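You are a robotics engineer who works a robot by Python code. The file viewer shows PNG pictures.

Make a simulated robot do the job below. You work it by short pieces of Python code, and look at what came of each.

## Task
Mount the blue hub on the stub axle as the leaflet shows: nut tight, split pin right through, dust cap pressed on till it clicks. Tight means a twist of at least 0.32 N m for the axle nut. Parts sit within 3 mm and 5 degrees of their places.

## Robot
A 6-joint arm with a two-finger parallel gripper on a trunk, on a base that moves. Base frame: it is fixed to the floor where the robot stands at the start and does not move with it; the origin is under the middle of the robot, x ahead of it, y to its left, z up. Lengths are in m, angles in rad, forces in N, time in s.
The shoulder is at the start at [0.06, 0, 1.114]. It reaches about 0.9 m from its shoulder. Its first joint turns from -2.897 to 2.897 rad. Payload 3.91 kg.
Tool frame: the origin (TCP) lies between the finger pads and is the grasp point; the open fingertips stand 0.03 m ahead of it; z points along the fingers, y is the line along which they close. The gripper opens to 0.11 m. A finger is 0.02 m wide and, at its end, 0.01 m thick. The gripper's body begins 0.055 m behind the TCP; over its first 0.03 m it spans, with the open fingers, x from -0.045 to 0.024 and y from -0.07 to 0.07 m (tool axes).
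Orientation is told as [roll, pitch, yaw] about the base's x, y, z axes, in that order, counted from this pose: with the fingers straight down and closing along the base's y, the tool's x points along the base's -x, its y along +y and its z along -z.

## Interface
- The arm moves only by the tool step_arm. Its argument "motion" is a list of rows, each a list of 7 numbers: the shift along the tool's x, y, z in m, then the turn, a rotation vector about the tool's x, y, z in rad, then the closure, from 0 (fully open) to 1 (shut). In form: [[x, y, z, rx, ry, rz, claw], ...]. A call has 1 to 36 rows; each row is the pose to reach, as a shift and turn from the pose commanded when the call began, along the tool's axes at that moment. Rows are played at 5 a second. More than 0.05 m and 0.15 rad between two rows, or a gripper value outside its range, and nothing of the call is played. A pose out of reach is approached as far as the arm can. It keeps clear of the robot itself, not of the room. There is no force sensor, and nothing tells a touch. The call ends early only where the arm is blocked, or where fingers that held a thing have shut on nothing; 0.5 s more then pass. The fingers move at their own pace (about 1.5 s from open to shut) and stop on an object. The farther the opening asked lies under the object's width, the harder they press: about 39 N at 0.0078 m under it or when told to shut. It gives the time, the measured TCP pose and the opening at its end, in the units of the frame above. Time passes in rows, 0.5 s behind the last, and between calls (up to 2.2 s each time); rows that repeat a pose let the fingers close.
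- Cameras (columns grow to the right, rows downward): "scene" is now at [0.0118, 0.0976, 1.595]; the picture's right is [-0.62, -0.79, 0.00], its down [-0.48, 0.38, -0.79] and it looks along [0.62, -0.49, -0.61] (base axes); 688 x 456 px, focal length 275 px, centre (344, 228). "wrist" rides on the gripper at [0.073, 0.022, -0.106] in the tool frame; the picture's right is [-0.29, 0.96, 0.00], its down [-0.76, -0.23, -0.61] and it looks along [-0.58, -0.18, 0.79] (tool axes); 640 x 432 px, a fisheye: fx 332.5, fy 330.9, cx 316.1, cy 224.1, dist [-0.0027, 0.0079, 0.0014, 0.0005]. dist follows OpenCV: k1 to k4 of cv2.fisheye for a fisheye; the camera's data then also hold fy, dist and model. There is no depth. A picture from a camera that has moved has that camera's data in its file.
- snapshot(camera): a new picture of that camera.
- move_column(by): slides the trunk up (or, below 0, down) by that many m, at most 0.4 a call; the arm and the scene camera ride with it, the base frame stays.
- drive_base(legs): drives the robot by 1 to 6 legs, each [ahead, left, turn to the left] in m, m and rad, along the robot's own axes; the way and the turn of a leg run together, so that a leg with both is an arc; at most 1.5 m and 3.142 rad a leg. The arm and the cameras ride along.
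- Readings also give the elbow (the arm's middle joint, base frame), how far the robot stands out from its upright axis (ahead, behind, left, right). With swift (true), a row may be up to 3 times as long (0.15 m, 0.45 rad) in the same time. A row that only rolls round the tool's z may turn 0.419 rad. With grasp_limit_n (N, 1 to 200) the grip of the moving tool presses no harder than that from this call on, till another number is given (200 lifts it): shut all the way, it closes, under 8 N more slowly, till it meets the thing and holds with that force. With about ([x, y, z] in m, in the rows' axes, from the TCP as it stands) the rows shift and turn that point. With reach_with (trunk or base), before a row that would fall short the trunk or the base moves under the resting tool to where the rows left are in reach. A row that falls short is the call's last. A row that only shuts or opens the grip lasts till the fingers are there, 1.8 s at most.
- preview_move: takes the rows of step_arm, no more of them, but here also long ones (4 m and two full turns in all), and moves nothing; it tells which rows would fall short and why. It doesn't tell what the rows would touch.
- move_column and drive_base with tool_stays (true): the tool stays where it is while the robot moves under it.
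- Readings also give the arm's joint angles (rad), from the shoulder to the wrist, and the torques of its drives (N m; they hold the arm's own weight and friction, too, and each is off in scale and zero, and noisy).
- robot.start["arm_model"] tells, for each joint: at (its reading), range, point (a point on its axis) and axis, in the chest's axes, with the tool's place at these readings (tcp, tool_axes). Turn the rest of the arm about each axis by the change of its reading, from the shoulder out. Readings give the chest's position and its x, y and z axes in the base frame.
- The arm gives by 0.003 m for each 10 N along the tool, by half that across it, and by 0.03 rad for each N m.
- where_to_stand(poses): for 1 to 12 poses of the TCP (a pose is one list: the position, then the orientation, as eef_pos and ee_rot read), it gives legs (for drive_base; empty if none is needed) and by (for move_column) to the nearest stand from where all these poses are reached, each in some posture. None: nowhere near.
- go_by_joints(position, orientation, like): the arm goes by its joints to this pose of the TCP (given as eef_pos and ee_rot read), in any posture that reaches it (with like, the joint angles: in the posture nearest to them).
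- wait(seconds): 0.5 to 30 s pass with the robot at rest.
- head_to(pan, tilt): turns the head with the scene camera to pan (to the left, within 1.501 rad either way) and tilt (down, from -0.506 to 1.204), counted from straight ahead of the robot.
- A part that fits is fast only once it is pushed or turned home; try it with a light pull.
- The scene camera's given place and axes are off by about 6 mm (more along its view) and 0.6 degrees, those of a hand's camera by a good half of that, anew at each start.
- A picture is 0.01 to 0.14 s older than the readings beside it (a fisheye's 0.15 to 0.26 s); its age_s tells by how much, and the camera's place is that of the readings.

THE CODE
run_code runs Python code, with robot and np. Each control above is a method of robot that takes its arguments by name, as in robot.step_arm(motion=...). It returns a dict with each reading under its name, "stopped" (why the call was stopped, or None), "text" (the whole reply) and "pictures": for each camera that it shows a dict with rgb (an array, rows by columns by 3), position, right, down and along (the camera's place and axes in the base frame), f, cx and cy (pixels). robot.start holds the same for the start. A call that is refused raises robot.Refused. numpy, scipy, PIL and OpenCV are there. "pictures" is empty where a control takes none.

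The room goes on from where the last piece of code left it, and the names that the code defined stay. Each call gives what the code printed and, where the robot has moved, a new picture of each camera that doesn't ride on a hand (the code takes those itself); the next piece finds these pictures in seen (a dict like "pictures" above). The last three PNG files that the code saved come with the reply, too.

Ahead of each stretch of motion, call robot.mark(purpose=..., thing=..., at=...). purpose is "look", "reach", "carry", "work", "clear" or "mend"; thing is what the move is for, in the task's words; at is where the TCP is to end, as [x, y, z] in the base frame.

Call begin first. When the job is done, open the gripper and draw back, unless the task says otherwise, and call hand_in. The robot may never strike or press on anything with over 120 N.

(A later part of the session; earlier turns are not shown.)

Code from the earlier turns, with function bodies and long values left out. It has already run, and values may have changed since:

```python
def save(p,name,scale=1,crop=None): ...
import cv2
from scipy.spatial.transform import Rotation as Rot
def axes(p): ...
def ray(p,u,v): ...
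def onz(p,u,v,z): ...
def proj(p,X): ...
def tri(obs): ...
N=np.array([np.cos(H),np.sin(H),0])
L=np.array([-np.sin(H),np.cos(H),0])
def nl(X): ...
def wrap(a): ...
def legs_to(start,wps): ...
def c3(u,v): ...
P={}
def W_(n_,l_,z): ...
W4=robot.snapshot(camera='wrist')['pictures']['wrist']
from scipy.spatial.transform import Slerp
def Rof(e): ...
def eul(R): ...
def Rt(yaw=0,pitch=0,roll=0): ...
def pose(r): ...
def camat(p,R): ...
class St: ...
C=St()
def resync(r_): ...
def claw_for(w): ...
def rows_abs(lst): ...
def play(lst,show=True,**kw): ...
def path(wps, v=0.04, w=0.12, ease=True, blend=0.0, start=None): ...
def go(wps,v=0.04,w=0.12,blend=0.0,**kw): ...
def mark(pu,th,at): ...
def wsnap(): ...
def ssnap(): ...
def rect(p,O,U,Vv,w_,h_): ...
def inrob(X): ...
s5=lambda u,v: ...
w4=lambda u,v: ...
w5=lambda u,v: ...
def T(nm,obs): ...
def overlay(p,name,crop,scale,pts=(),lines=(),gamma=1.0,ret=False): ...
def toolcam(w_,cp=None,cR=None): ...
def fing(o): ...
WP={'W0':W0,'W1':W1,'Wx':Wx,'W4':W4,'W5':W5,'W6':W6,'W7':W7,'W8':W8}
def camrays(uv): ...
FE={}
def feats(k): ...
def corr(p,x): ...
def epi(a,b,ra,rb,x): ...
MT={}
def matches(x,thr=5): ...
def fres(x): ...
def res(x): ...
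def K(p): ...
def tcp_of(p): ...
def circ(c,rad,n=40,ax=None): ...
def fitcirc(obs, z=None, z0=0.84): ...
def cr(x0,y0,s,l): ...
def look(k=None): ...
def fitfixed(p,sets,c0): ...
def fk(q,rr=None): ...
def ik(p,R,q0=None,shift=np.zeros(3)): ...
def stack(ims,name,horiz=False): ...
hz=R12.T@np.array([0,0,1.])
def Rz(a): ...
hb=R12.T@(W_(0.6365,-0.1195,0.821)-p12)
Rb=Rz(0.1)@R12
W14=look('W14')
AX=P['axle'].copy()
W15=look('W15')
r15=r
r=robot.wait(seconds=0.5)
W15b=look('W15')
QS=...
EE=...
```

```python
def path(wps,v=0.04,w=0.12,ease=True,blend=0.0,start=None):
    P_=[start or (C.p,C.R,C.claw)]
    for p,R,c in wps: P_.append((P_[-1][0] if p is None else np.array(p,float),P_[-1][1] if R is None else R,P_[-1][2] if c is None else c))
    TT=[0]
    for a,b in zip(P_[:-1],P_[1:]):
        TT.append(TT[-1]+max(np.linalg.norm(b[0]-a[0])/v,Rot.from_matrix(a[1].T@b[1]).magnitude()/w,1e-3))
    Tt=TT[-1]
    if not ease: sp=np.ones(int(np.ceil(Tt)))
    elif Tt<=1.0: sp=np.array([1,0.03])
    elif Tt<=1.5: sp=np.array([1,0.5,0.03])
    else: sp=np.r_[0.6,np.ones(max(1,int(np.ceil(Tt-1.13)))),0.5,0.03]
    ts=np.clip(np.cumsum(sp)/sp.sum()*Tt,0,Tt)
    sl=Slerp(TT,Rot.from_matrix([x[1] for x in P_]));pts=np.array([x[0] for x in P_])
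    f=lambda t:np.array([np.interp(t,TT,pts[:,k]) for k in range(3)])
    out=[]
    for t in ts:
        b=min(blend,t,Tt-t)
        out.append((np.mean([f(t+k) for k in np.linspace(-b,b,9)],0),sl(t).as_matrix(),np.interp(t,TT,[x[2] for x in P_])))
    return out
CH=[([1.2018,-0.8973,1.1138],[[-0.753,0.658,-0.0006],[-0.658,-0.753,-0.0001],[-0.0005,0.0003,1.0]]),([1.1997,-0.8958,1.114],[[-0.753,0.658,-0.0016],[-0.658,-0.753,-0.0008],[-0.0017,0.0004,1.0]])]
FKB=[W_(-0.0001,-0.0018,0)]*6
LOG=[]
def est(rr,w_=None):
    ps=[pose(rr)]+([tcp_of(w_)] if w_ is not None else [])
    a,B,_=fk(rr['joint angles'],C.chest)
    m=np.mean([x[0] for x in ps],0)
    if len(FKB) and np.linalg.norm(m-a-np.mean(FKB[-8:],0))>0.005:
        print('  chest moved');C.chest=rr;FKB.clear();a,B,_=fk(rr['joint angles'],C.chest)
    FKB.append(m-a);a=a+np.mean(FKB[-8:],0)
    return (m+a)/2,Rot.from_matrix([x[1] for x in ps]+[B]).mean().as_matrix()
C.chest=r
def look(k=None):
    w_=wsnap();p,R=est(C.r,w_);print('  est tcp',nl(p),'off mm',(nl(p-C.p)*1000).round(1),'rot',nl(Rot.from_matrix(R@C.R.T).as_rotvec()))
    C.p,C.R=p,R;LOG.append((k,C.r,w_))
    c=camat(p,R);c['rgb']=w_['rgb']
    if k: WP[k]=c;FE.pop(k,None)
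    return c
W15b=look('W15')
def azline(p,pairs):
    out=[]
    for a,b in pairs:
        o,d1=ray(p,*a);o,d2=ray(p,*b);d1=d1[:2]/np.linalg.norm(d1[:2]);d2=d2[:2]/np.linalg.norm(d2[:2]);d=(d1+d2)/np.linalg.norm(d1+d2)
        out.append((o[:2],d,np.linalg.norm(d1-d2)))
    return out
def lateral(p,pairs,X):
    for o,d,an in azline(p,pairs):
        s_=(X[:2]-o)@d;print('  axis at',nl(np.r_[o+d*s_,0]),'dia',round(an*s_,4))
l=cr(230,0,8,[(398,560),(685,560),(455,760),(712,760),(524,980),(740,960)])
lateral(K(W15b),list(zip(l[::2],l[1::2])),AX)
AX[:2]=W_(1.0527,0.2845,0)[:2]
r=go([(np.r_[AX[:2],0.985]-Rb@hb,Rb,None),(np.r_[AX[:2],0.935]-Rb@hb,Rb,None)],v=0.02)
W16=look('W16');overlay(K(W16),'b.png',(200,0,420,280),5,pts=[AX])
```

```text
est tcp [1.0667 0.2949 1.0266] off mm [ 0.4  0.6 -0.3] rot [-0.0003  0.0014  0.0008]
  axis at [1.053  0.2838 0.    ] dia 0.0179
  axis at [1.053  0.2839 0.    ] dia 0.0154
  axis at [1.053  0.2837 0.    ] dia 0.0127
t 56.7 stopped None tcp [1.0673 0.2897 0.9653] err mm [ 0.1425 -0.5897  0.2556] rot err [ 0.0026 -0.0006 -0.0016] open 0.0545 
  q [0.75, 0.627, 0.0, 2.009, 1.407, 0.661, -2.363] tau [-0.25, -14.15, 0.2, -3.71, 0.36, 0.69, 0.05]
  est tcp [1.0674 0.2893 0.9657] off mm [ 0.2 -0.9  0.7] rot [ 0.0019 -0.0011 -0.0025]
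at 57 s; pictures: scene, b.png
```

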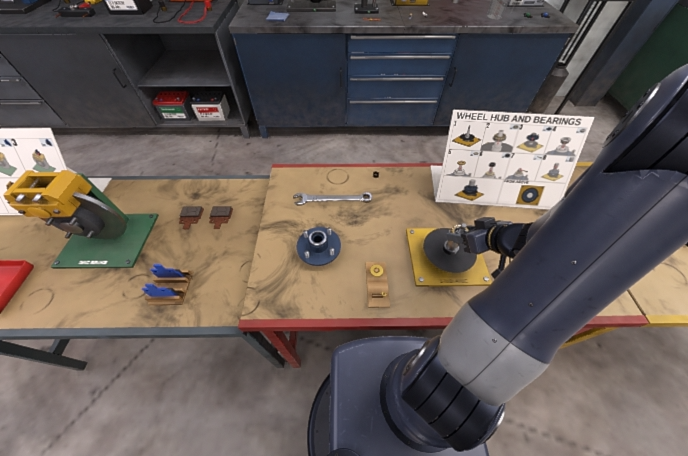

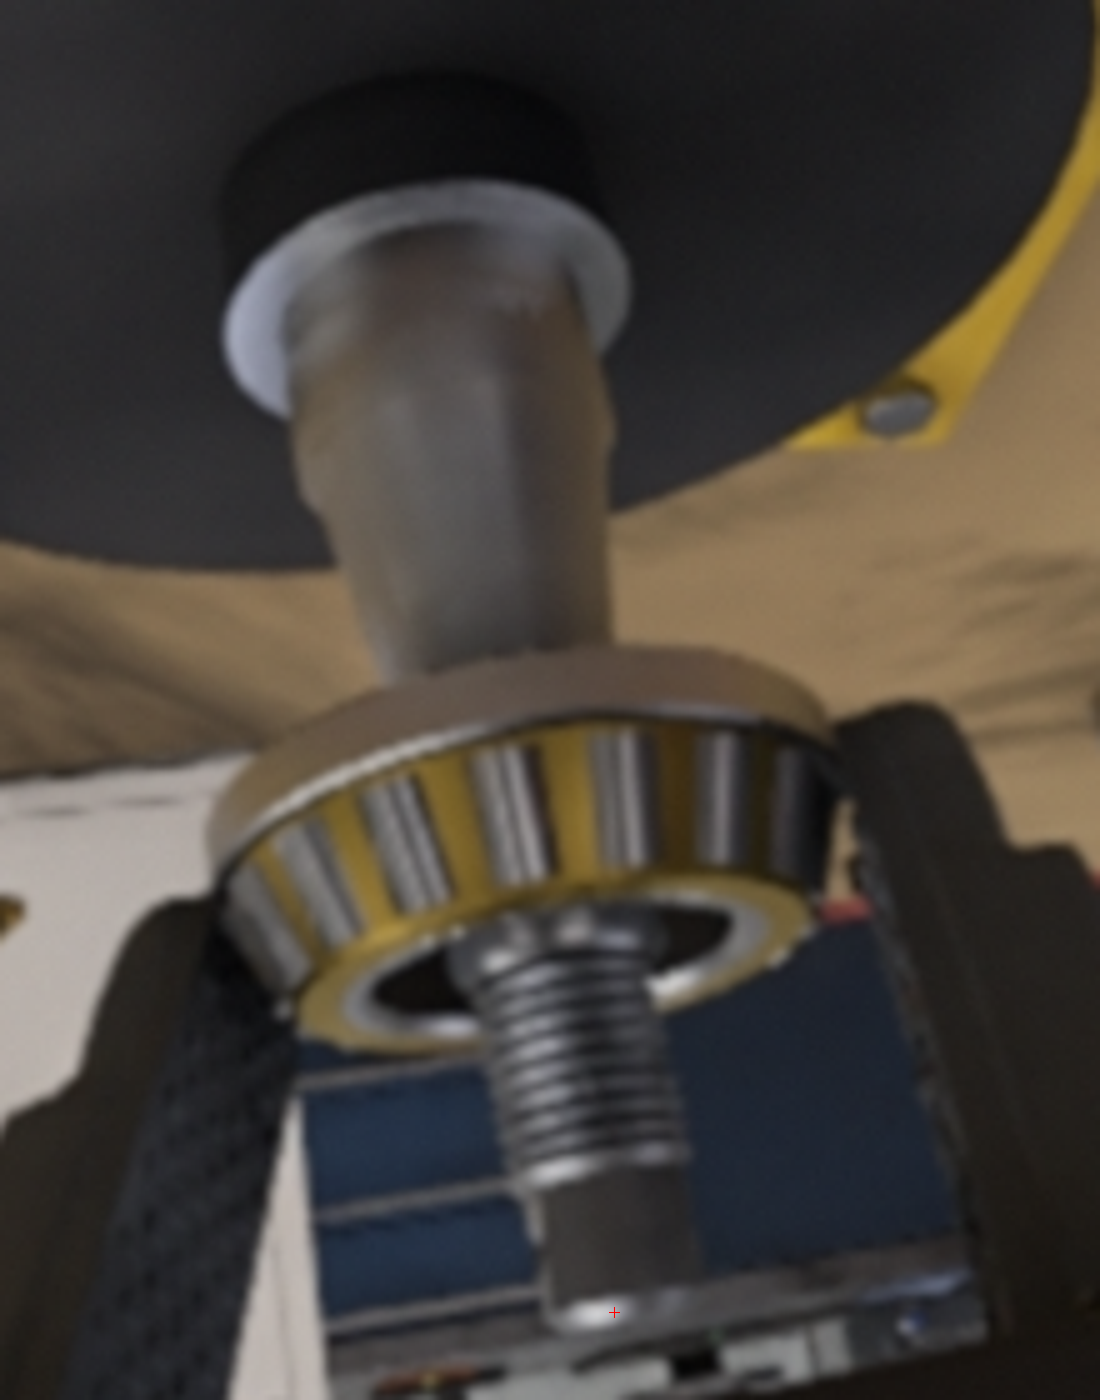

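```python
# thread bottom ring (dark line), thread top / pilot base, shoulder
c1,_=fitcirc([(K(W15b),cr(230,0,8,[(436,650),(470,612),(540,582),(620,575),(668,592)])),(K(W16),cr(200,0,5,[(478,1000),(510,975),(570,955),(630,955)]))],z0=0.95)
c2,_=fitcirc([(K(W15b),cr(230,0,8,[(515,885),(560,845),(620,826),(690,830),(718,850)])),(K(W16),cr(200,0,5,[(535,1195),(570,1180),(620,1167),(688,1165)]))],z0=0.97)
T('thr top near',[(K(W15b),230+603/8,829/8),(K(W16),200+610/5,1169/5)])
T('thr bot near',[(K(W15b),230+538/8,583/8),(K(W16),200+558/5,957/5)])
T('tip cham near',[(K(W15b),230+628/8,984/8),(K(W16),200+628/5,1293/5)])
l=cr(200,0,5,[(222,345),(632,280),(291,440),(612,400),(497,1100),(680,1075),(545,1280),(700,1260)])
lateral(K(W16),list(zip(l[::2],l[1::2])),AX)
for z in(0.872,0.876,0.88): fitcirc([(K(W16),cr(200,0,5,[(285,418),(235,380),(224,330),(270,258),(350,205),(450,180),(550,195),(615,240),(631,295),(605,350)]))],z=z)
for z in(0.85,0.855,0.86): fitcirc([(K(W16),cr(200,0,5,[(0,540),(200,570),(330,568),(620,512),(800,430),(950,325),(1050,200),(1092,50)]))],z=z)
print(nl(C.p+C.R@hb),nl(C.R@hz),nl(K(W16)['position']))
```

```text
circle [1.0543 0.2837 0.9538] dia 0.0155 res [ 0.6  0.2 -0.2 -0.1  0.  -0.3 -0.6  0.5 -0.1]
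circle [1.0539 0.2831 0.9715] dia 0.0129 res [ 0.3  0.2  0.1 -0.3 -0.5 -0.3 -0.5  0.4  0.5]
thr top near [1.06   0.2846 0.9714] [[1.4, -0.2], [-1.6, 0.2]]
thr bot near [1.0607 0.2855 0.9532] [[1.2, -0.1], [-1.4, 0.2]]
tip cham near [1.0592 0.285  0.9815] [[1.3, -0.2], [-1.5, 0.2]]
  axis at [1.0529 0.2835 0.    ] dia 0.0429
  axis at [1.053  0.2833 0.    ] dia 0.0322
  axis at [1.053  0.2829 0.    ] dia 0.0158
  axis at [1.053  0.2831 0.    ] dia 0.0131
circle [1.0439 0.2815 0.872 ] dia 0.0454 res [-0.1  0.3  0.2 -0.6 -0.2  0.4  0.1  0.   0.  -0.2]
circle [1.0488 0.2825 0.876 ] dia 0.0439 res [-0.1  0.3  0.2 -0.6 -0.2  0.4  0.1  0.   0.  -0.2]
circle [1.0536 0.2835 0.88  ] dia 0.0424 res [-0.1  0.3  0.2 -0.6 -0.2  0.4  0.1  0.   0.  -0.2]
circle [1.0404 0.2809 0.85  ] dia 0.1703 res [ 0.3 -0.2 -0.2  0.4 -0.5  0.3  0.3 -0.3]
circle [1.0456 0.282  0.855 ] dia 0.1643 res [ 0.2 -0.2 -0.2  0.4 -0.4  0.3  0.3 -0.3]
circle [1.0509 0.2831 0.86  ] dia 0.1583 res [ 0.2 -0.2 -0.2  0.3 -0.4  0.2  0.3 -0.3]
[1.0529 0.2837 0.9356] [-0.0011 -0.0019  1.    ] [1.1896 0.3116 0.9923]
at 57 s; pictures: none, as the robot has not moved
```

```python
AX=W_(1.0535,0.2833,0.983)
def ax(z): return np.r_[AX[:2],z]
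mark('work','inner bearing',ax(0.88)-Rb@hb)
r=play([(ax(z)-Rb@hb,Rb,1.0) for z in(0.926,0.914,0.904,0.897,0.891,0.885,0.880,0.877,0.8765)])
cmd=C.p.copy();W17=look('W17');print(nl(C.p+C.R@hb),nl(C.R@hz));overlay(K(W17),'b.png',(200,40,420,330),4.5,pts=[AX],lines=[circ(ax(0.88),0.0212),circ(ax(0.862),0.0212)],gamma=0.7)
```

```text
t 58.6 stopped None tcp [1.0676 0.289  0.9101] err mm [-0.3463 -0.0479  3.5556] rot err [-0.0085  0.0133  0.0001] open 0.0545 
  q [0.757, 0.815, 0.0, 1.991, 1.625, 0.672, -2.644] tau [3.16, -11.28, 0.25, 0.48, -0.2, -1.77, 0.01]
  est tcp [1.0665 0.2893 0.9095] off mm [-1.4  0.3  3. ] rot [-0.0088  0.0127  0.0006]
[1.0517 0.2833 0.8797] [0.0127 0.0088 0.9999]
at 59 s; pictures: scene, b.png
```

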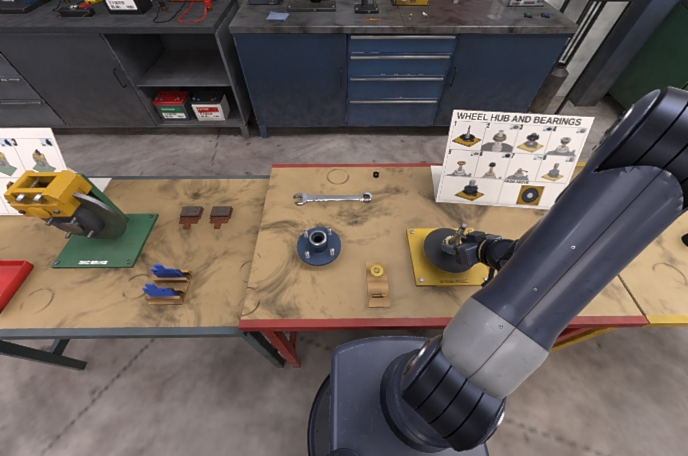

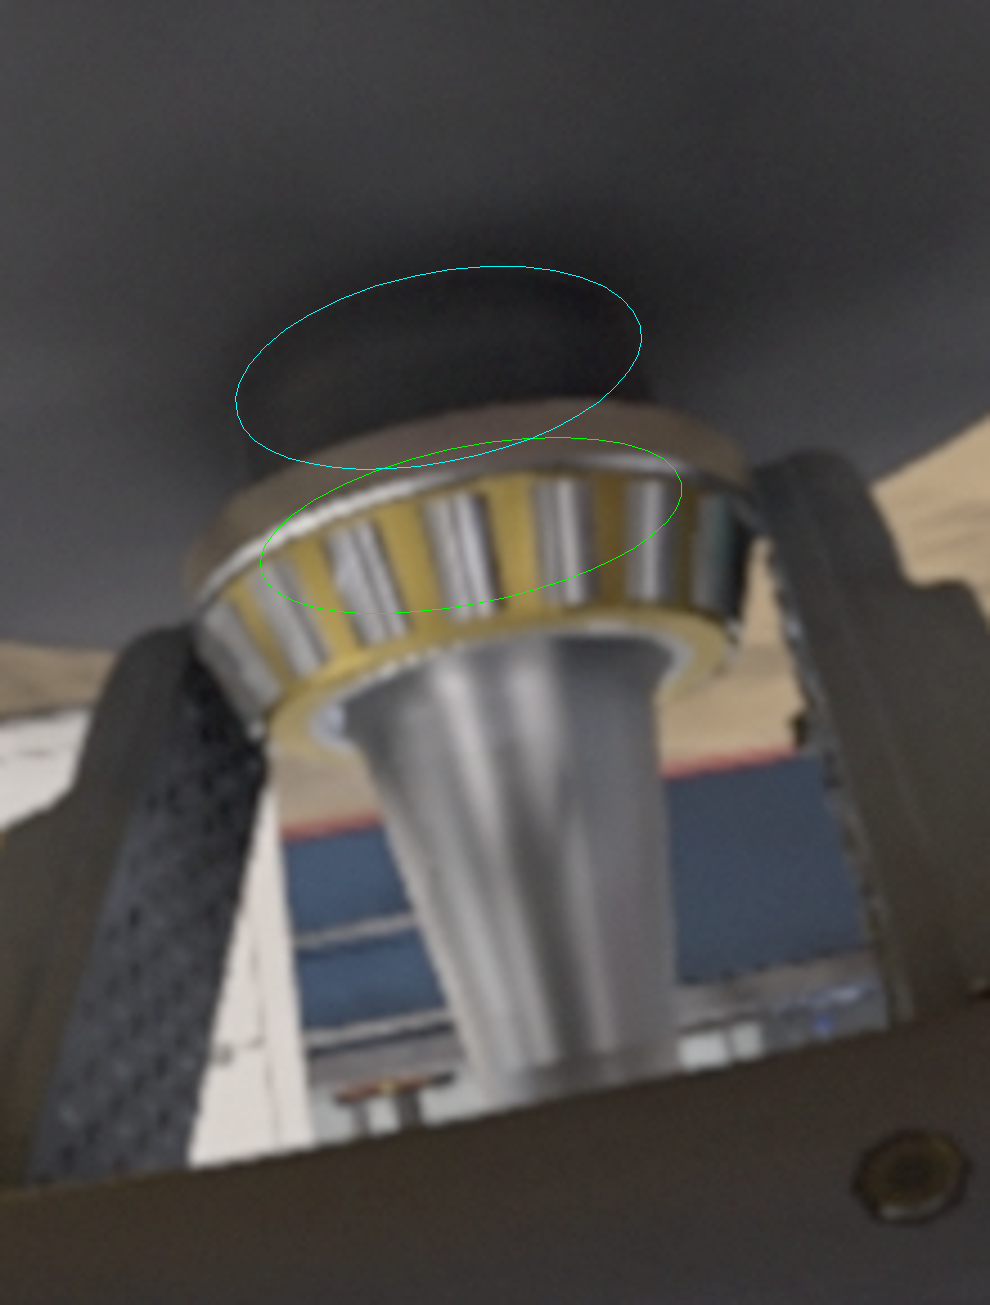

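```python
C.p,C.R=cmd,Rb
T('hub',[(K(W14),1410/2.4,109/2.4),(K(W4),100+1458/4,110+458/4)])
HUB=P['hub'].copy();Rv=Rt(0.0,0)
def chk(l):
    q=None
    for p,R,c in l: q,e=ik(p,R,q);print(nl(p),q,e)
Rm=Slerp([0,1],Rot.from_matrix([Rb,Rv]))(0.35).as_matrix()
wps=[(C.p+W_(0.012,0.005,0.03),None,claw_for(0.08)),(W_(1.10,0.29,1.02),Rm,claw_for(0.085)),(W_(1.06,0.05,1.03),Rv,claw_for(0.09)),(np.r_[HUB[:2],0.975],Rv,claw_for(0.09))]
l=path(wps,v=0.04,w=0.1,blend=0.7);chk(l)
```

```text
hub [ 1.0314 -0.1018  0.8924] [[-0.3, 1.8], [-0.2, -1.0]]
[1.0761 0.2921 0.9276] [ 0.776  0.743  0.     2.019  1.543  0.664 -2.567] 0.0
[1.0852 0.293  0.9583] [ 0.765  0.613  0.     2.037  1.345  0.615 -2.3  ] 0.0
[1.092  0.2916 0.9866] [ 0.732  0.492  0.     2.034  1.075  0.582 -1.941] 0.0
[1.0972 0.2858 1.0118] [ 0.683  0.391  0.     2.019  0.797  0.594 -1.572] 0.0
[1.0947 0.2582 1.0213] [ 0.564  0.333  0.     2.025  0.593  0.58  -1.238] 0.0
[1.0882 0.2194 1.0229] [ 0.404  0.308  0.     2.025  0.395  0.573 -0.879] 0.0
[1.0818 0.1806 1.0246] [ 0.247  0.305  0.     2.001  0.216  0.614 -0.537] 0.0
[1.0753 0.1418 1.0262] [ 0.1    0.324  0.     1.953  0.093  0.691 -0.255] 0.0
[1.0688 0.103  1.0278] [-0.03   0.361  0.     1.885  0.026  0.79  -0.037] 0.0
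[1.0623 0.0643 1.0286] [-0.142  0.414  0.     1.8    0.001  0.898  0.13 ] 0.0
[1.0556 0.0269 1.0215] [-0.236  0.471  0.     1.742 -0.001  0.928  0.239] 0.0
[ 1.0488 -0.0096  1.0084] [-0.319  0.532  0.     1.698 -0.001  0.912  0.322] 0.0
[ 1.0419 -0.046   0.9952] [-0.396  0.598  0.     1.64  -0.001  0.903  0.398] 0.0
[ 1.0351 -0.0824  0.982 ] [-0.465  0.667  0.     1.571 -0.001  0.903  0.468] 0.0
[ 1.0317 -0.1007  0.9754] [-0.497  0.702  0.     1.532 -0.001  0.907  0.5  ] 0.0
[ 1.0314 -0.1018  0.975 ] [-0.499  0.705  0.     1.53  -0.001  0.907  0.502] 0.0
at 59 s; pictures: none, as the robot has not moved
```

```python
mark('clear','inner bearing',C.p)
r=play([(C.p+[0,0,0.002],Rb,claw_for(0.075))])
mark('reach','blue hub',np.r_[HUB[:2],0.895])
r=go(wps,v=0.04,w=0.1,blend=0.7)
W18=look('W18');overlay(K(W18),'b.png',(0,0,640,300),2.4,pts=[HUB])
```

```text
t 59.4 stopped None tcp [1.0691 0.2903 0.9082] err mm [ 1.1573  1.2709 -0.3444] rot err [-0.0023  0.0017 -0.0012] open 0.0753 
  q [0.757, 0.812, 0.0, 1.993, 1.614, 0.661, -2.635] tau [-0.19, -15.7, 0.23, -2.02, 0.17, 0.61, 0.05]
t 63.6 stopped None tcp [ 1.0344 -0.0989  0.977 ] err mm [2.9753 2.8961 2.    ] rot err [-0.002   0.002   0.0004] open 0.0885 
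  q [-0.492, 0.693, 0.0, 1.546, 0.002, 0.901, 0.492] tau [0.02, -17.21, 0.26, -4.9, 0.02, -0.06, 0.05]
  est tcp [ 1.0345 -0.0988  0.9769] off mm [3.  3.  1.9] rot [-0.0028  0.001  -0.0001]
at 64 s; pictures: scene, b.png
```

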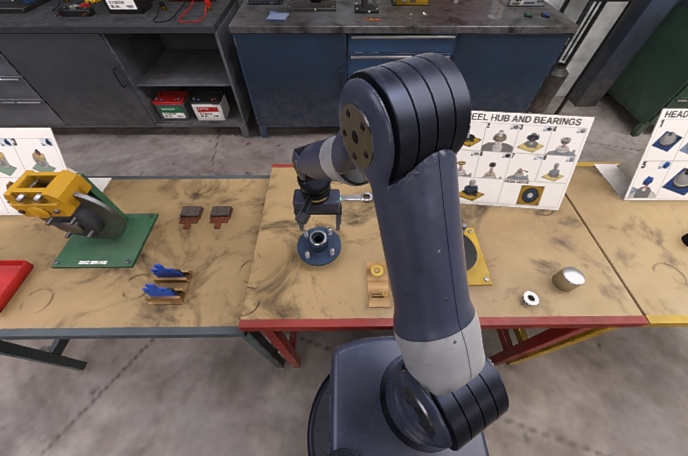

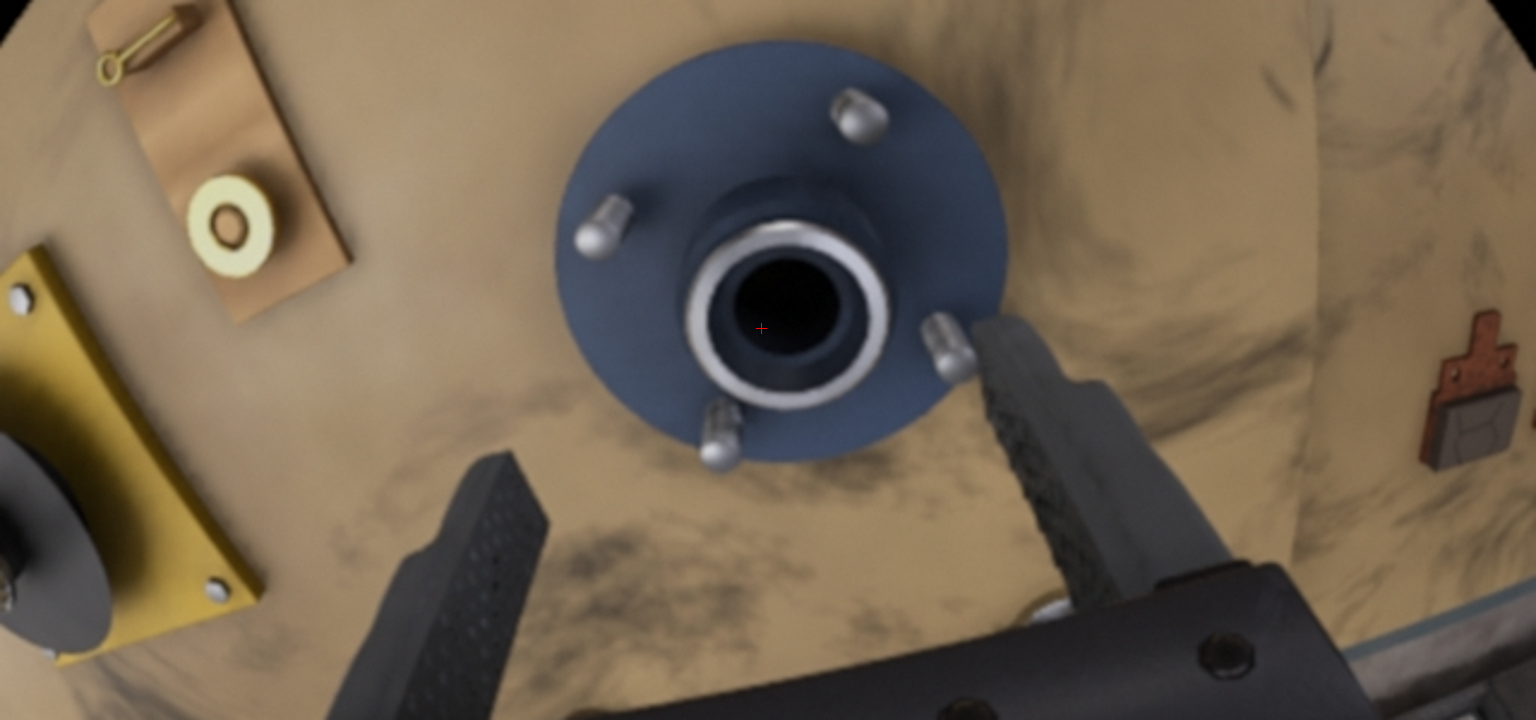

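```python
overlay(K(W18),'a.png',(220,10,430,205),6)
for k in('W15','W16','W17'): print(k,proj(K(WP[k]),HUB),proj(K(WP[k]),P['washer']))
stack([overlay(K(W16),'',(530,20,640,130),7,ret=True,gamma=0.8),overlay(K(W17),'',(530,70,640,180),7,ret=True,gamma=0.8)],'b.png',True)
```

```text
W15 [608.0292  71.2209] [545.2463 -53.2313]
W16 [627.0968 115.526 ] [580.5776  -5.9659]
W17 [643.2556 157.0638] [618.8724  50.2562]
at 64 s; pictures: a.png, b.png
```

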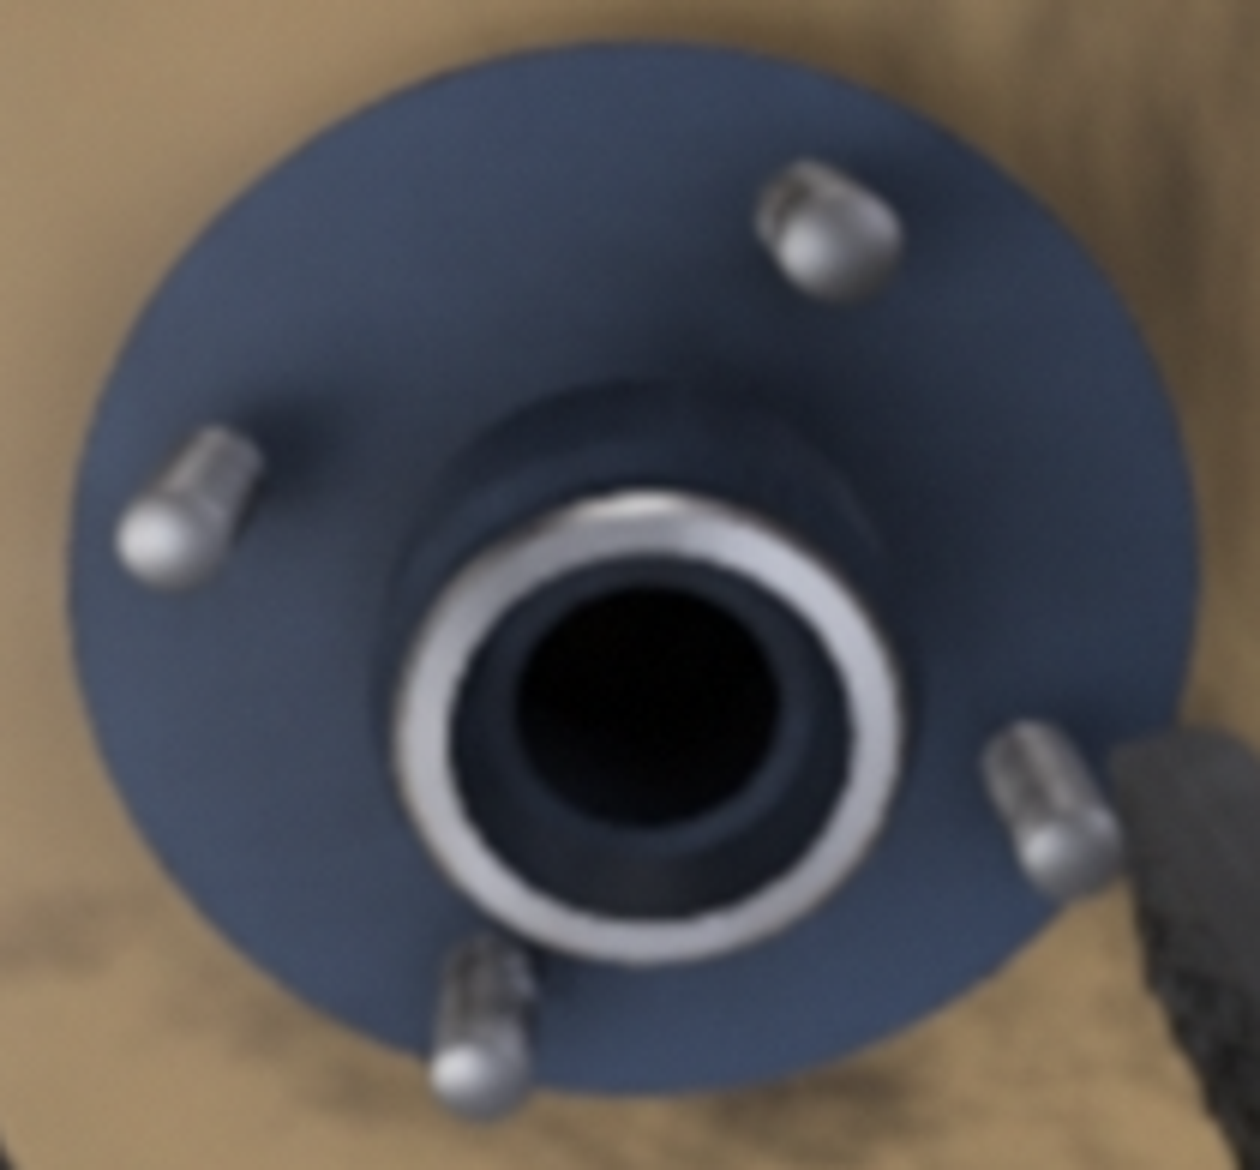

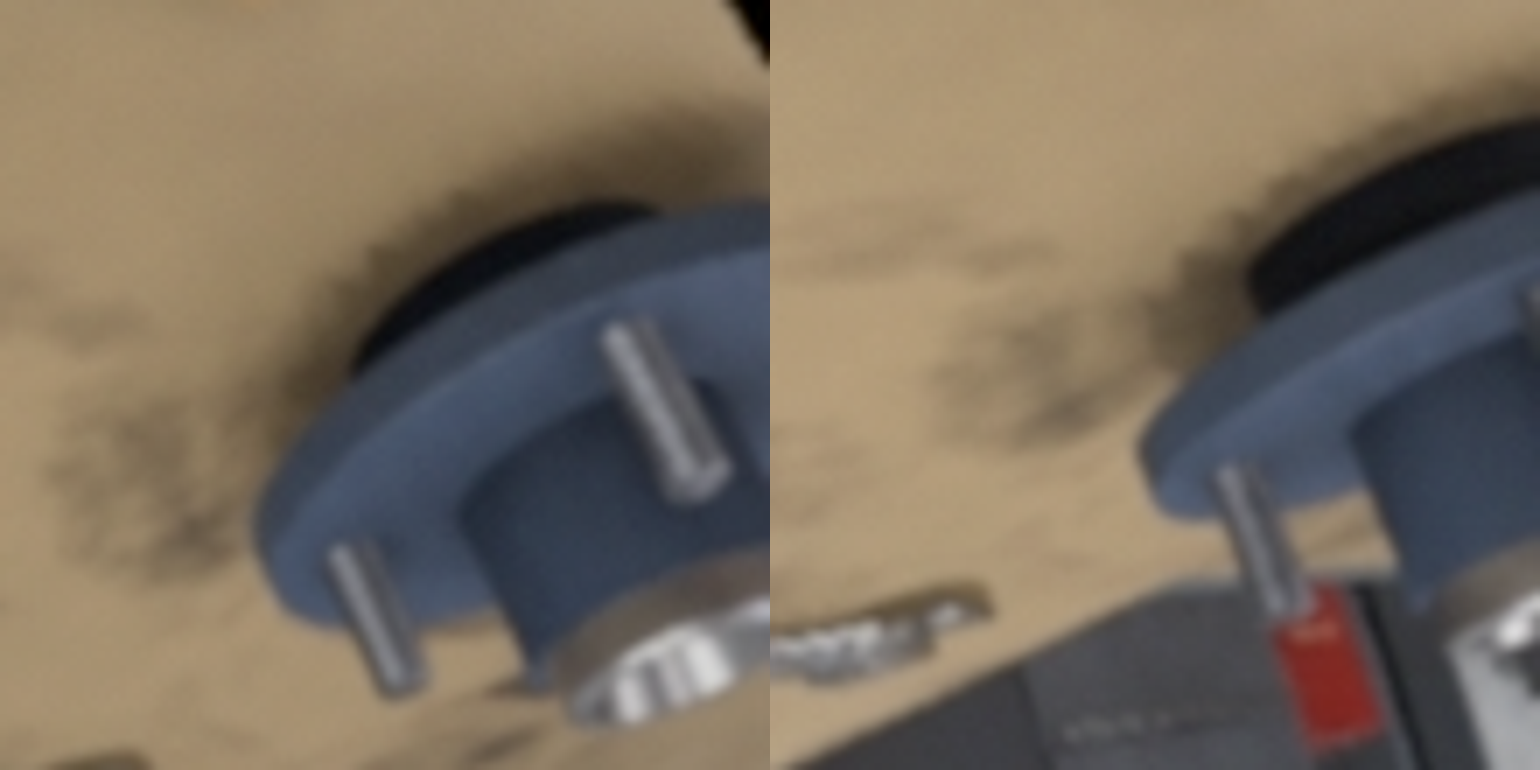

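```python
# per-picture pose corrections + mount
GOOD={'W0':0.001,'W1':0.002,'Wx':0.002,'W4':0.002,'W5':0.004,'W6':0.004,'W7':0.002,'W8':0.004,'W9':0.002,'W10':0.003,'W11':0.002,'W13':0.003,'W14':0.003}
def matches(x,thr=6):
    ks=list(WP);out=[]
    for i,a in enumerate(ks):
        for b in ks[i+1:]:
            if np.linalg.norm(WP[a]['position']-WP[b]['position'])<0.03: continue
            if (a,b) not in MT:
                m=cv2.BFMatcher().knnMatch(feats(a)[1],feats(b)[1],k=2)
                MT[a,b]=np.array([(u.queryIdx,u.trainIdx) for u,v in m if u.distance<0.75*v.distance]).reshape(-1,2).astype(int)
            m=MT[a,b]
            if len(m)<4: continue
            ra,rb=feats(a)[2][m[:,0]],feats(b)[2][m[:,1]]
            e,sa,sb,X=epi(a,b,ra,rb,x);ok=(abs(e)<thr)&(sa>0.08)&(sb>0.08)&(X[:,2]>-0.2)&(np.linalg.norm(ra-rb,axis=1)>0.01)
            if ok.sum()>=6: out.append((a,b,ra[ok],rb[ok]))
    return out
for nm,a,b in[('stud1',(172,537),(698,482)),('stud2',(482,1075),(403,683))]:
    T(nm,[(K(W18),220+a[0]/6,10+a[1]/6),(K(W16),530+b[0]/7,20+b[1]/7)])
T('stud1b',[(K(W18),220+220/6,10+465/6),(K(W16),530+628/7,20+330/7)])
T('hub',[(K(W18),220+650/6,10+735/6),(K(W16),530+695/7,20+675/7),(K(W4),100+1458/4,110+458/4)])
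for z in(0.89,0.893):
    fitcirc([(K(W18),cr(220,10,6,[(650,552),(853,740),(650,920),(449,740),(510,605),(795,610),(795,868),(508,868)]))],z=z)
for z in(0.85,0.853):
    fitcirc([(K(W18),cr(220,10,6,[(640,38),(1198,565),(68,570),(640,1097),(240,198),(1030,200),(240,945)]))],z=z)
st=np.array([onz(K(W18),u,v,P['stud1'][2]) for u,v in cr(220,10,6,[(172,537),(482,1075),(1072,850),(840,248)])]);c_=st.mean(0);print(nl(c_),np.degrees(np.arctan2((st-c_)@L,(st-c_)@N)),np.linalg.norm(st-c_,axis=1))
```

```text
stud1 [ 1.0628 -0.0668  0.8775] [[0.1, 1.1], [0.4, -0.4]]
stud2 [ 0.9893 -0.0767  0.8765] [[-0.0, 0.5], [0.1, -0.2]]
stud1b [ 1.0636 -0.068   0.8509] [[0.1, 0.8], [0.4, -0.3]]
hub [ 1.0314 -0.1057  0.8931] [[-4.8, 3.4], [-0.7, -0.1], [1.7, -1.1]]
circle [ 1.0304 -0.1087  0.89  ] dia 0.0409 res [ 0.1  0.  -0.1 -0.   0.1 -0.3  0.3 -0.1]
circle [ 1.0317 -0.1089  0.893 ] dia 0.0403 res [ 0.1  0.  -0.1 -0.   0.1 -0.3  0.3 -0.1]
circle [ 1.0311 -0.1088  0.85  ] dia 0.1367 res [ 0.7 -0.   0.1  0.4 -0.2 -0.5 -0.5]
circle [ 1.0321 -0.109   0.853 ] dia 0.1349 res [ 0.7 -0.   0.1  0.4 -0.2 -0.5 -0.4]
[ 1.0317 -0.1087  0.8775] [  52.7301  142.6629 -127.1423  -37.7315] [0.0524 0.0521 0.052  0.0519]
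at 64 s; pictures: none, as the robot has not moved
```

```python
HUB=W_(1.0315,-0.1088,0.893);Rh=Rt(0.13,0)
g=np.r_[HUB[:2],0.887]
mark('reach','blue hub',g)
r=go([(g+[0,0,0.045],Rh,claw_for(0.08)),(g,Rh,claw_for(0.072))],v=0.03,blend=0.4)
W19=look('W19');overlay(K(W19),'b.png',(160,60,480,300),4,lines=[circ(HUB,0.02015),circ(HUB-[0,0,0.042],0.068)])
```

```text
t 65.1 stopped None tcp [ 1.03   -0.1103  0.8869] err mm [-1.516  -1.5269 -0.1   ] rot err [ 0.0034  0.0045 -0.0006] open 0.0715 
  q [-0.515, 0.897, 0.0, 1.527, -0.007, 0.714, 0.391] tau [0.3, -19.29, 0.25, -3.88, 0.03, 0.05, 0.03]
  est tcp [ 1.0299 -0.111   0.887 ] off mm [-1.6 -2.2 -0. ] rot [0.0027 0.0042 0.0002]
at 65 s; pictures: scene, b.png
```

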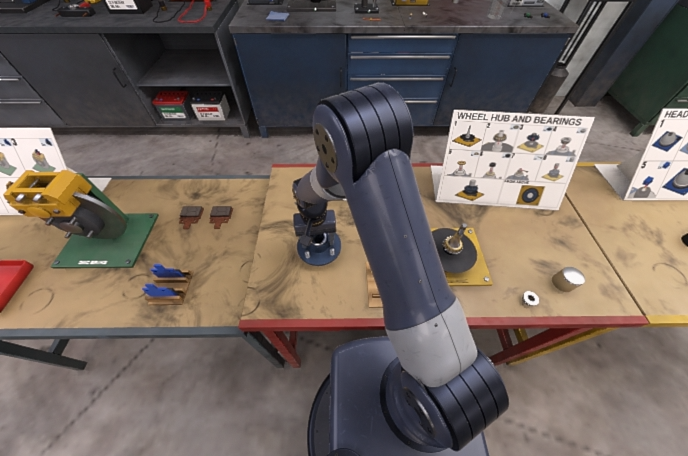

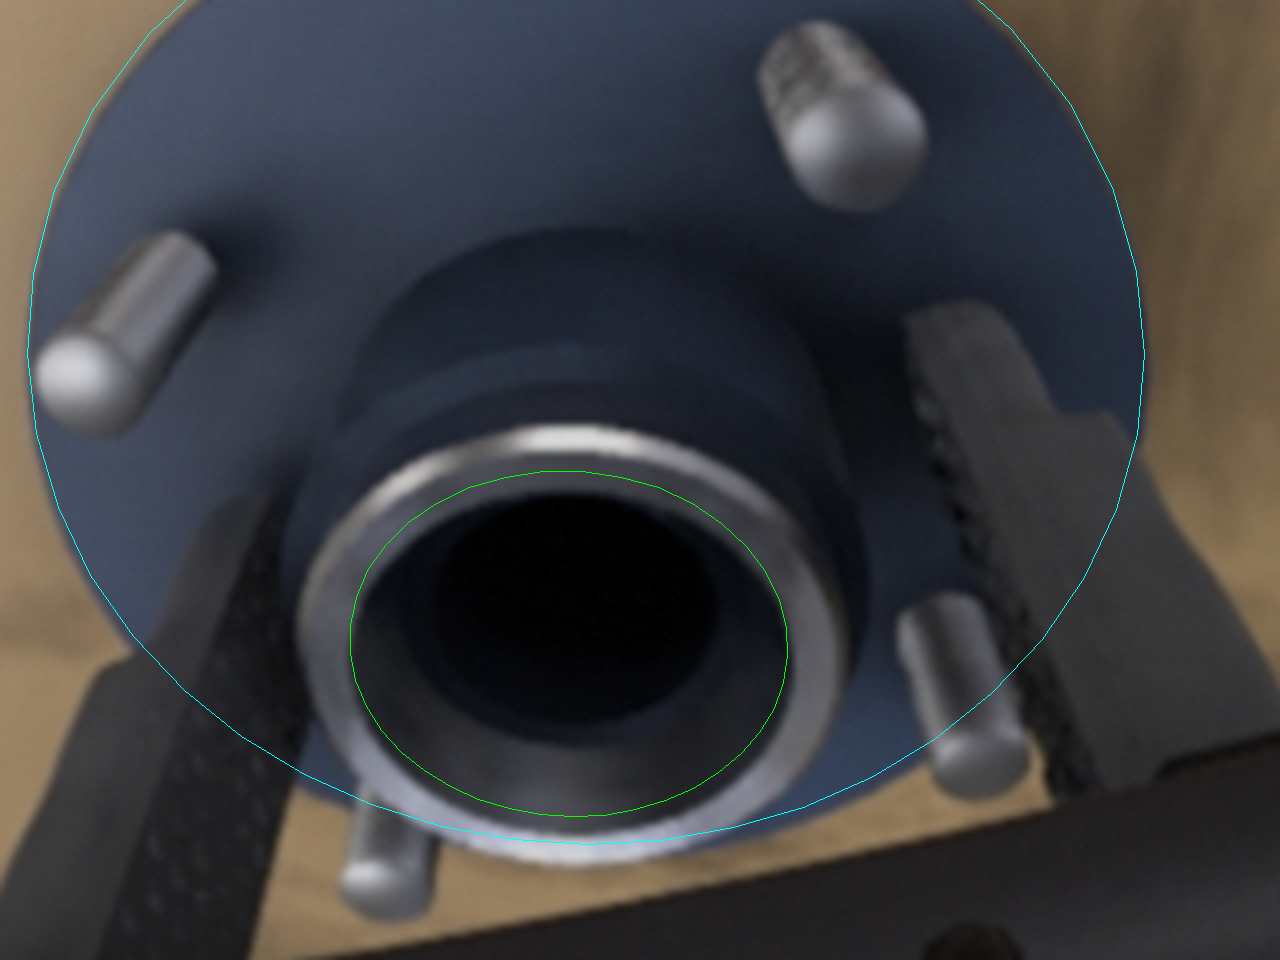

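```python
E=St()
def look(k=None,gp=0.4,gr=0.25):
    w_=wsnap();p,R=est(C.r,w_);dr=Rot.from_matrix(R@C.R.T).as_rotvec();print('  est tcp',nl(p),'off mm',(nl(p-C.p)*1000).round(1),'rot',nl(dr))
    E.p,E.R=p,R;C.p=C.p+gp*(p-C.p);C.R=Rot.from_rotvec(gr*dr).as_matrix()@C.R;LOG.append((k,C.r,w_))
    c=camat(p,R);c['rgb']=w_['rgb']
    if k: WP[k]=c;FE.pop(k,None)
    return c
ch,_=fitcirc([(K(W19),cr(160,60,4,[(570,490),(790,660),(575,832),(354,660),(420,545),(725,545),(725,785),(420,785)]))],z=0.893)
g=np.r_[ch[:2],0.887]
r=play([(g,C.R,claw_for(0.066)),(g,C.R,1.0)])
W20=look(gp=0,gr=0);p20,R20=E.p,E.R
mark('carry','blue hub',ax(0.945))
r=go([(C.p+[0,0,0.04],None,None)],v=0.025)
W21=look(gp=0,gr=0)
stack([overlay(K(p),'',(160,60,480,300),3,ret=True) for p in(W20,W21)],'w.png',True)
```

```text
circle [ 1.0292 -0.1087  0.893 ] dia 0.0405 res [ 0.3  0.  -0.1  0.  -0.5  0.  -0.2  0.3]
t 66.2 stopped None tcp [ 1.0297 -0.1094  0.8873] err mm [ 0.4702 -0.7225  0.3   ] rot err [-0.001  -0.0019 -0.0008] open 0.058 
  q [-0.508, 0.895, 0.0, 1.531, -0.002, 0.714, 0.382] tau [-0.38, -19.39, 0.22, -5.57, 0.06, -0.45, 0.1]
  est tcp [ 1.03   -0.1091  0.8871] off mm [ 0.8 -0.4  0.1] rot [-0.0024 -0.0024 -0.0006]
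t 67.3 stopped None tcp [ 1.0285 -0.1094  0.9246] err mm [-0.734  -0.7145 -2.4   ] rot err [ 0.0003 -0.0038 -0.0008] open 0.0579 
  q [-0.508, 0.812, 0.0, 1.531, -0.003, 0.801, 0.382] tau [-0.03, -25.87, 0.19, -8.23, -0.04, -0.06, 0.04]
  est tcp [ 1.0295 -0.1089  0.9252] off mm [ 0.3 -0.3 -1.8] rot [-0.0007 -0.0047 -0.0008]
at 67 s; pictures: scene, w.png
```

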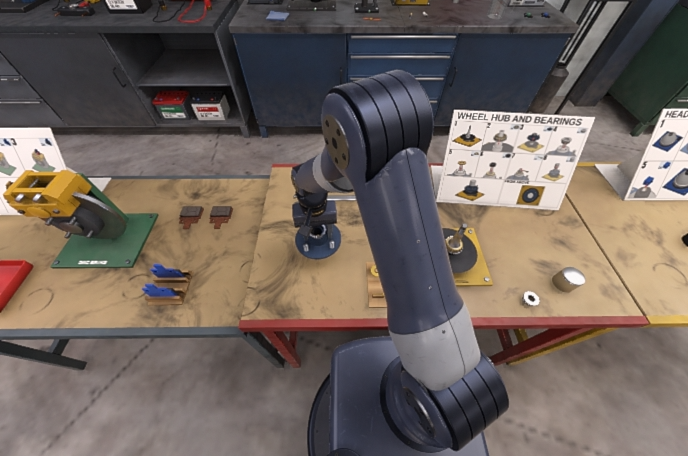

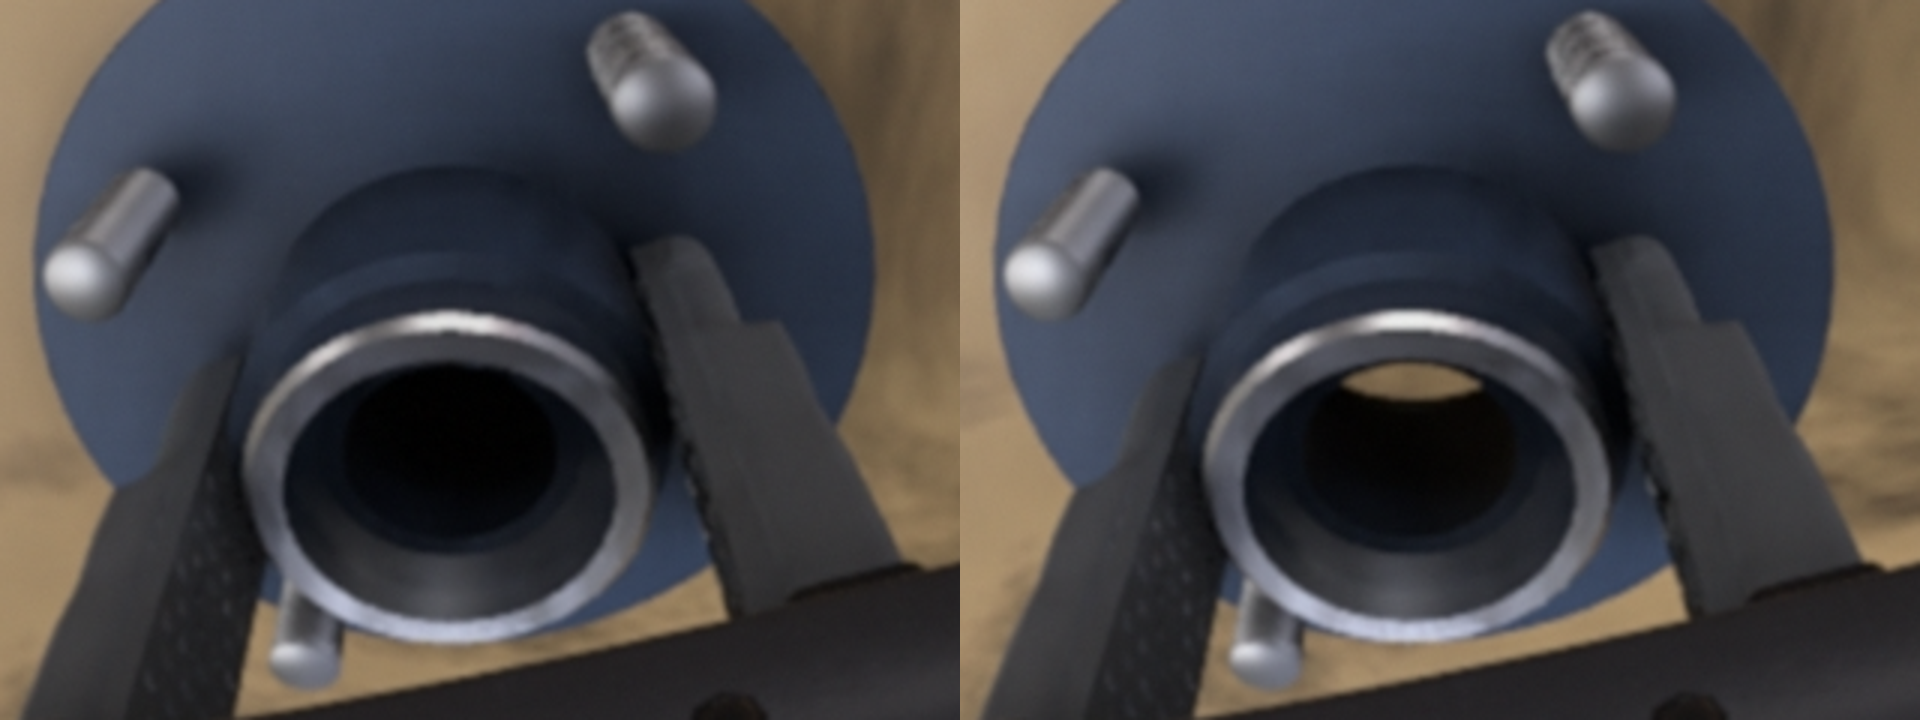

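```python
ch,_=fitcirc([(K(W20),cr(160,60,3,[(450,360),(614,490),(450,617),(284,490),(335,402),(567,402),(567,580),(335,580)]))],z=0.893)
hh=R20.T@(ch-p20);print(hh)
Rv=Rt(0.012,0)
r=go([(W_(1.036,-0.01,1.03),Rt(0.09),None),(W_(1.046,0.16,1.075),Rv,None),(ax(1.072),Rv,None),(ax(1.04),Rv,None)],v=0.035,blend=0.7)
W22=look('W22')
r=go([(ax(0.975),Rv,None)],v=0.02)
W23=look('W23');overlay(K(W23),'b.png',(160,60,480,300),4,pts=[AX],lines=[circ(E.p+E.R@hh,0.02015)])
```

```text
circle [ 1.03   -0.1095  0.893 ] dia 0.0402 res [ 0.2  0.1 -0.2  0.3 -0.4 -0.1  0.   0. ]
[-0.0001  0.0004 -0.0059]
t 71.5 stopped None tcp [1.0528 0.2829 1.0368] err mm [-0.7403 -0.4162 -3.2   ] rot err [-0.005  -0.0021  0.0014] open 0.0579 
  q [0.41, 0.499, 0.0, 1.637, 0.003, 1.009, -0.424] tau [0.14, -21.69, 0.19, -10.03, 0.03, -0.05, 0.03]
  est tcp [1.0533 0.2822 1.0378] off mm [-0.2 -1.1 -2.2] rot [-0.005  -0.0026  0.0014]
t 73.1 stopped None tcp [1.0519 0.2834 0.9747] err mm [-1.5593  0.0626 -0.3   ] rot err [-0.005  -0.0021  0.0014] open 0.0579 
  q [0.414, 0.623, 0.0, 1.686, 0.005, 0.836, -0.428] tau [0.11, -22.5, 0.2, -8.69, 0.03, 0.11, 0.03]
  est tcp [1.053  0.2832 0.9742] off mm [-0.5 -0.1 -0.8] rot [-0.0057 -0.0022  0.001 ]
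at 73 s; pictures: scene, b.png
```

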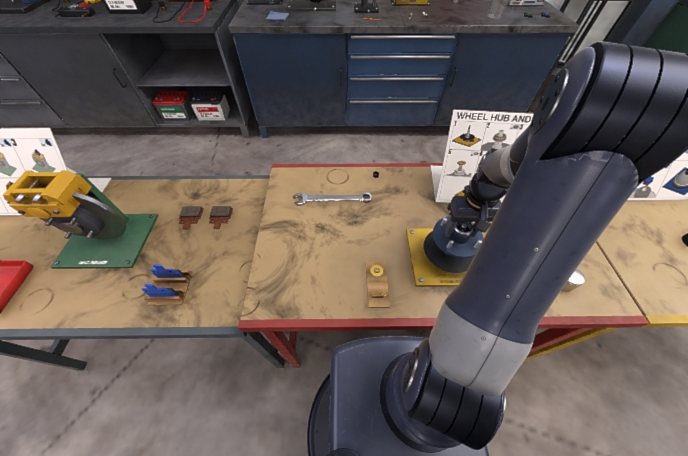

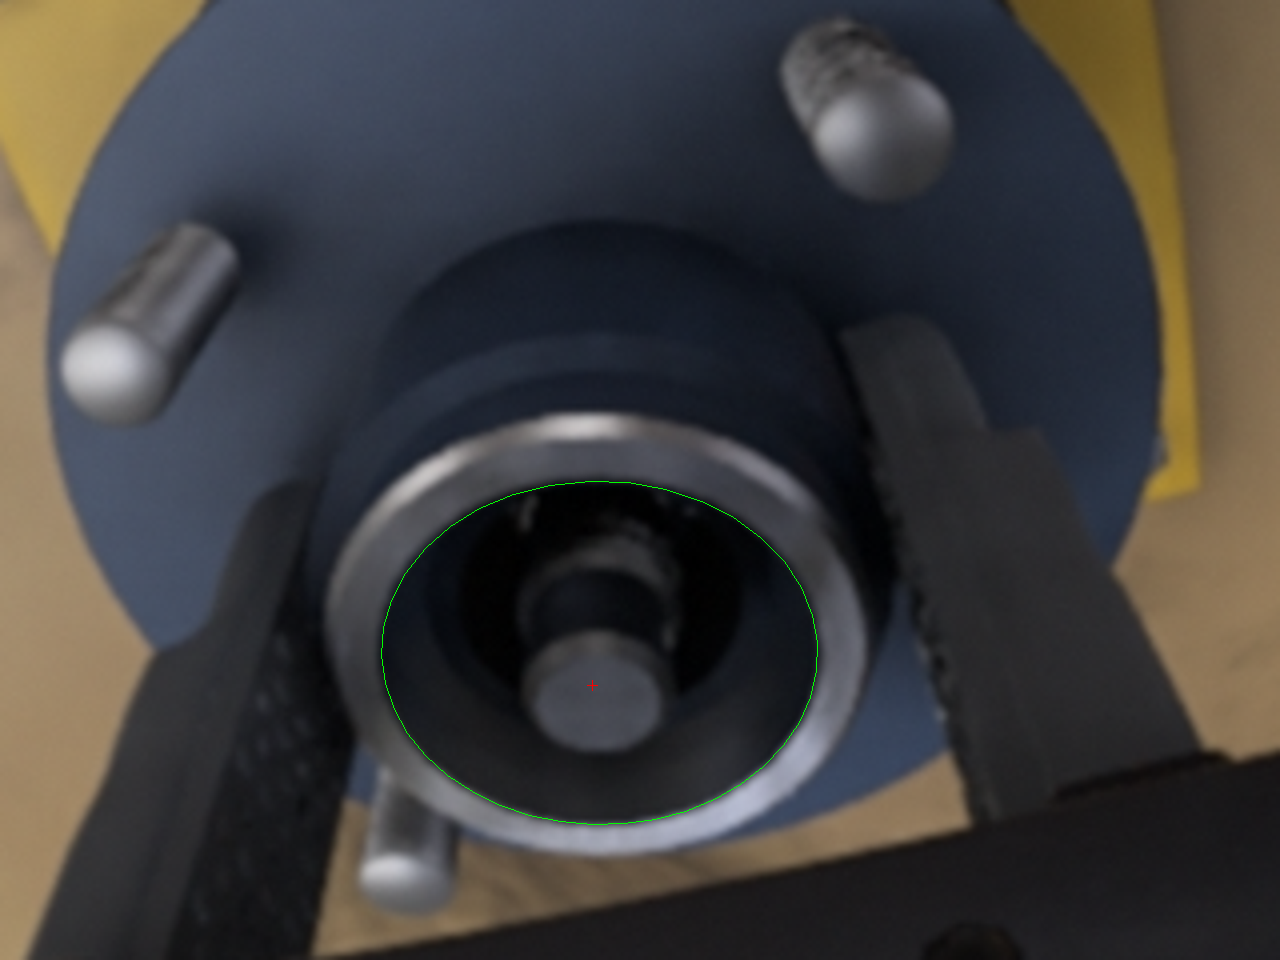

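```python
print(nl(onz(K(W23),160+599/4,60+704/4,0.984)))
AX=W_(1.0528,0.2830,0.984)
mark('work','blue hub',ax(0.944))
r=play([(ax(z),Rv,1.0) for z in(0.967,0.958,0.951,0.946,0.943,0.941,0.9405)])
W24=look('W24',0,0);overlay(K(W24),'b.png',(160,60,480,330),4,pts=[AX],lines=[circ(E.p+E.R@hh,0.02015),circ(ax(0.9535),0.008),circ(ax(0.9715),0.0065)])
```

```text
[1.0521 0.2831 0.984 ]
t 74.5 stopped None tcp [1.0528 0.2828 0.9433] err mm [ 0.0257 -0.1914  2.8   ] rot err [ 0.     -0.001   0.0014] open 0.0579 
  q [0.41, 0.689, 0.0, 1.702, 0.002, 0.75, -0.422] tau [0.33, -20.15, 0.22, -6.13, 0.09, -0.07, 0.04]
  est tcp [1.0527 0.2824 0.9429] off mm [-0.1 -0.6  2.4] rot [-0.001   0.0003  0.0014]
at 75 s; pictures: scene, b.png
```

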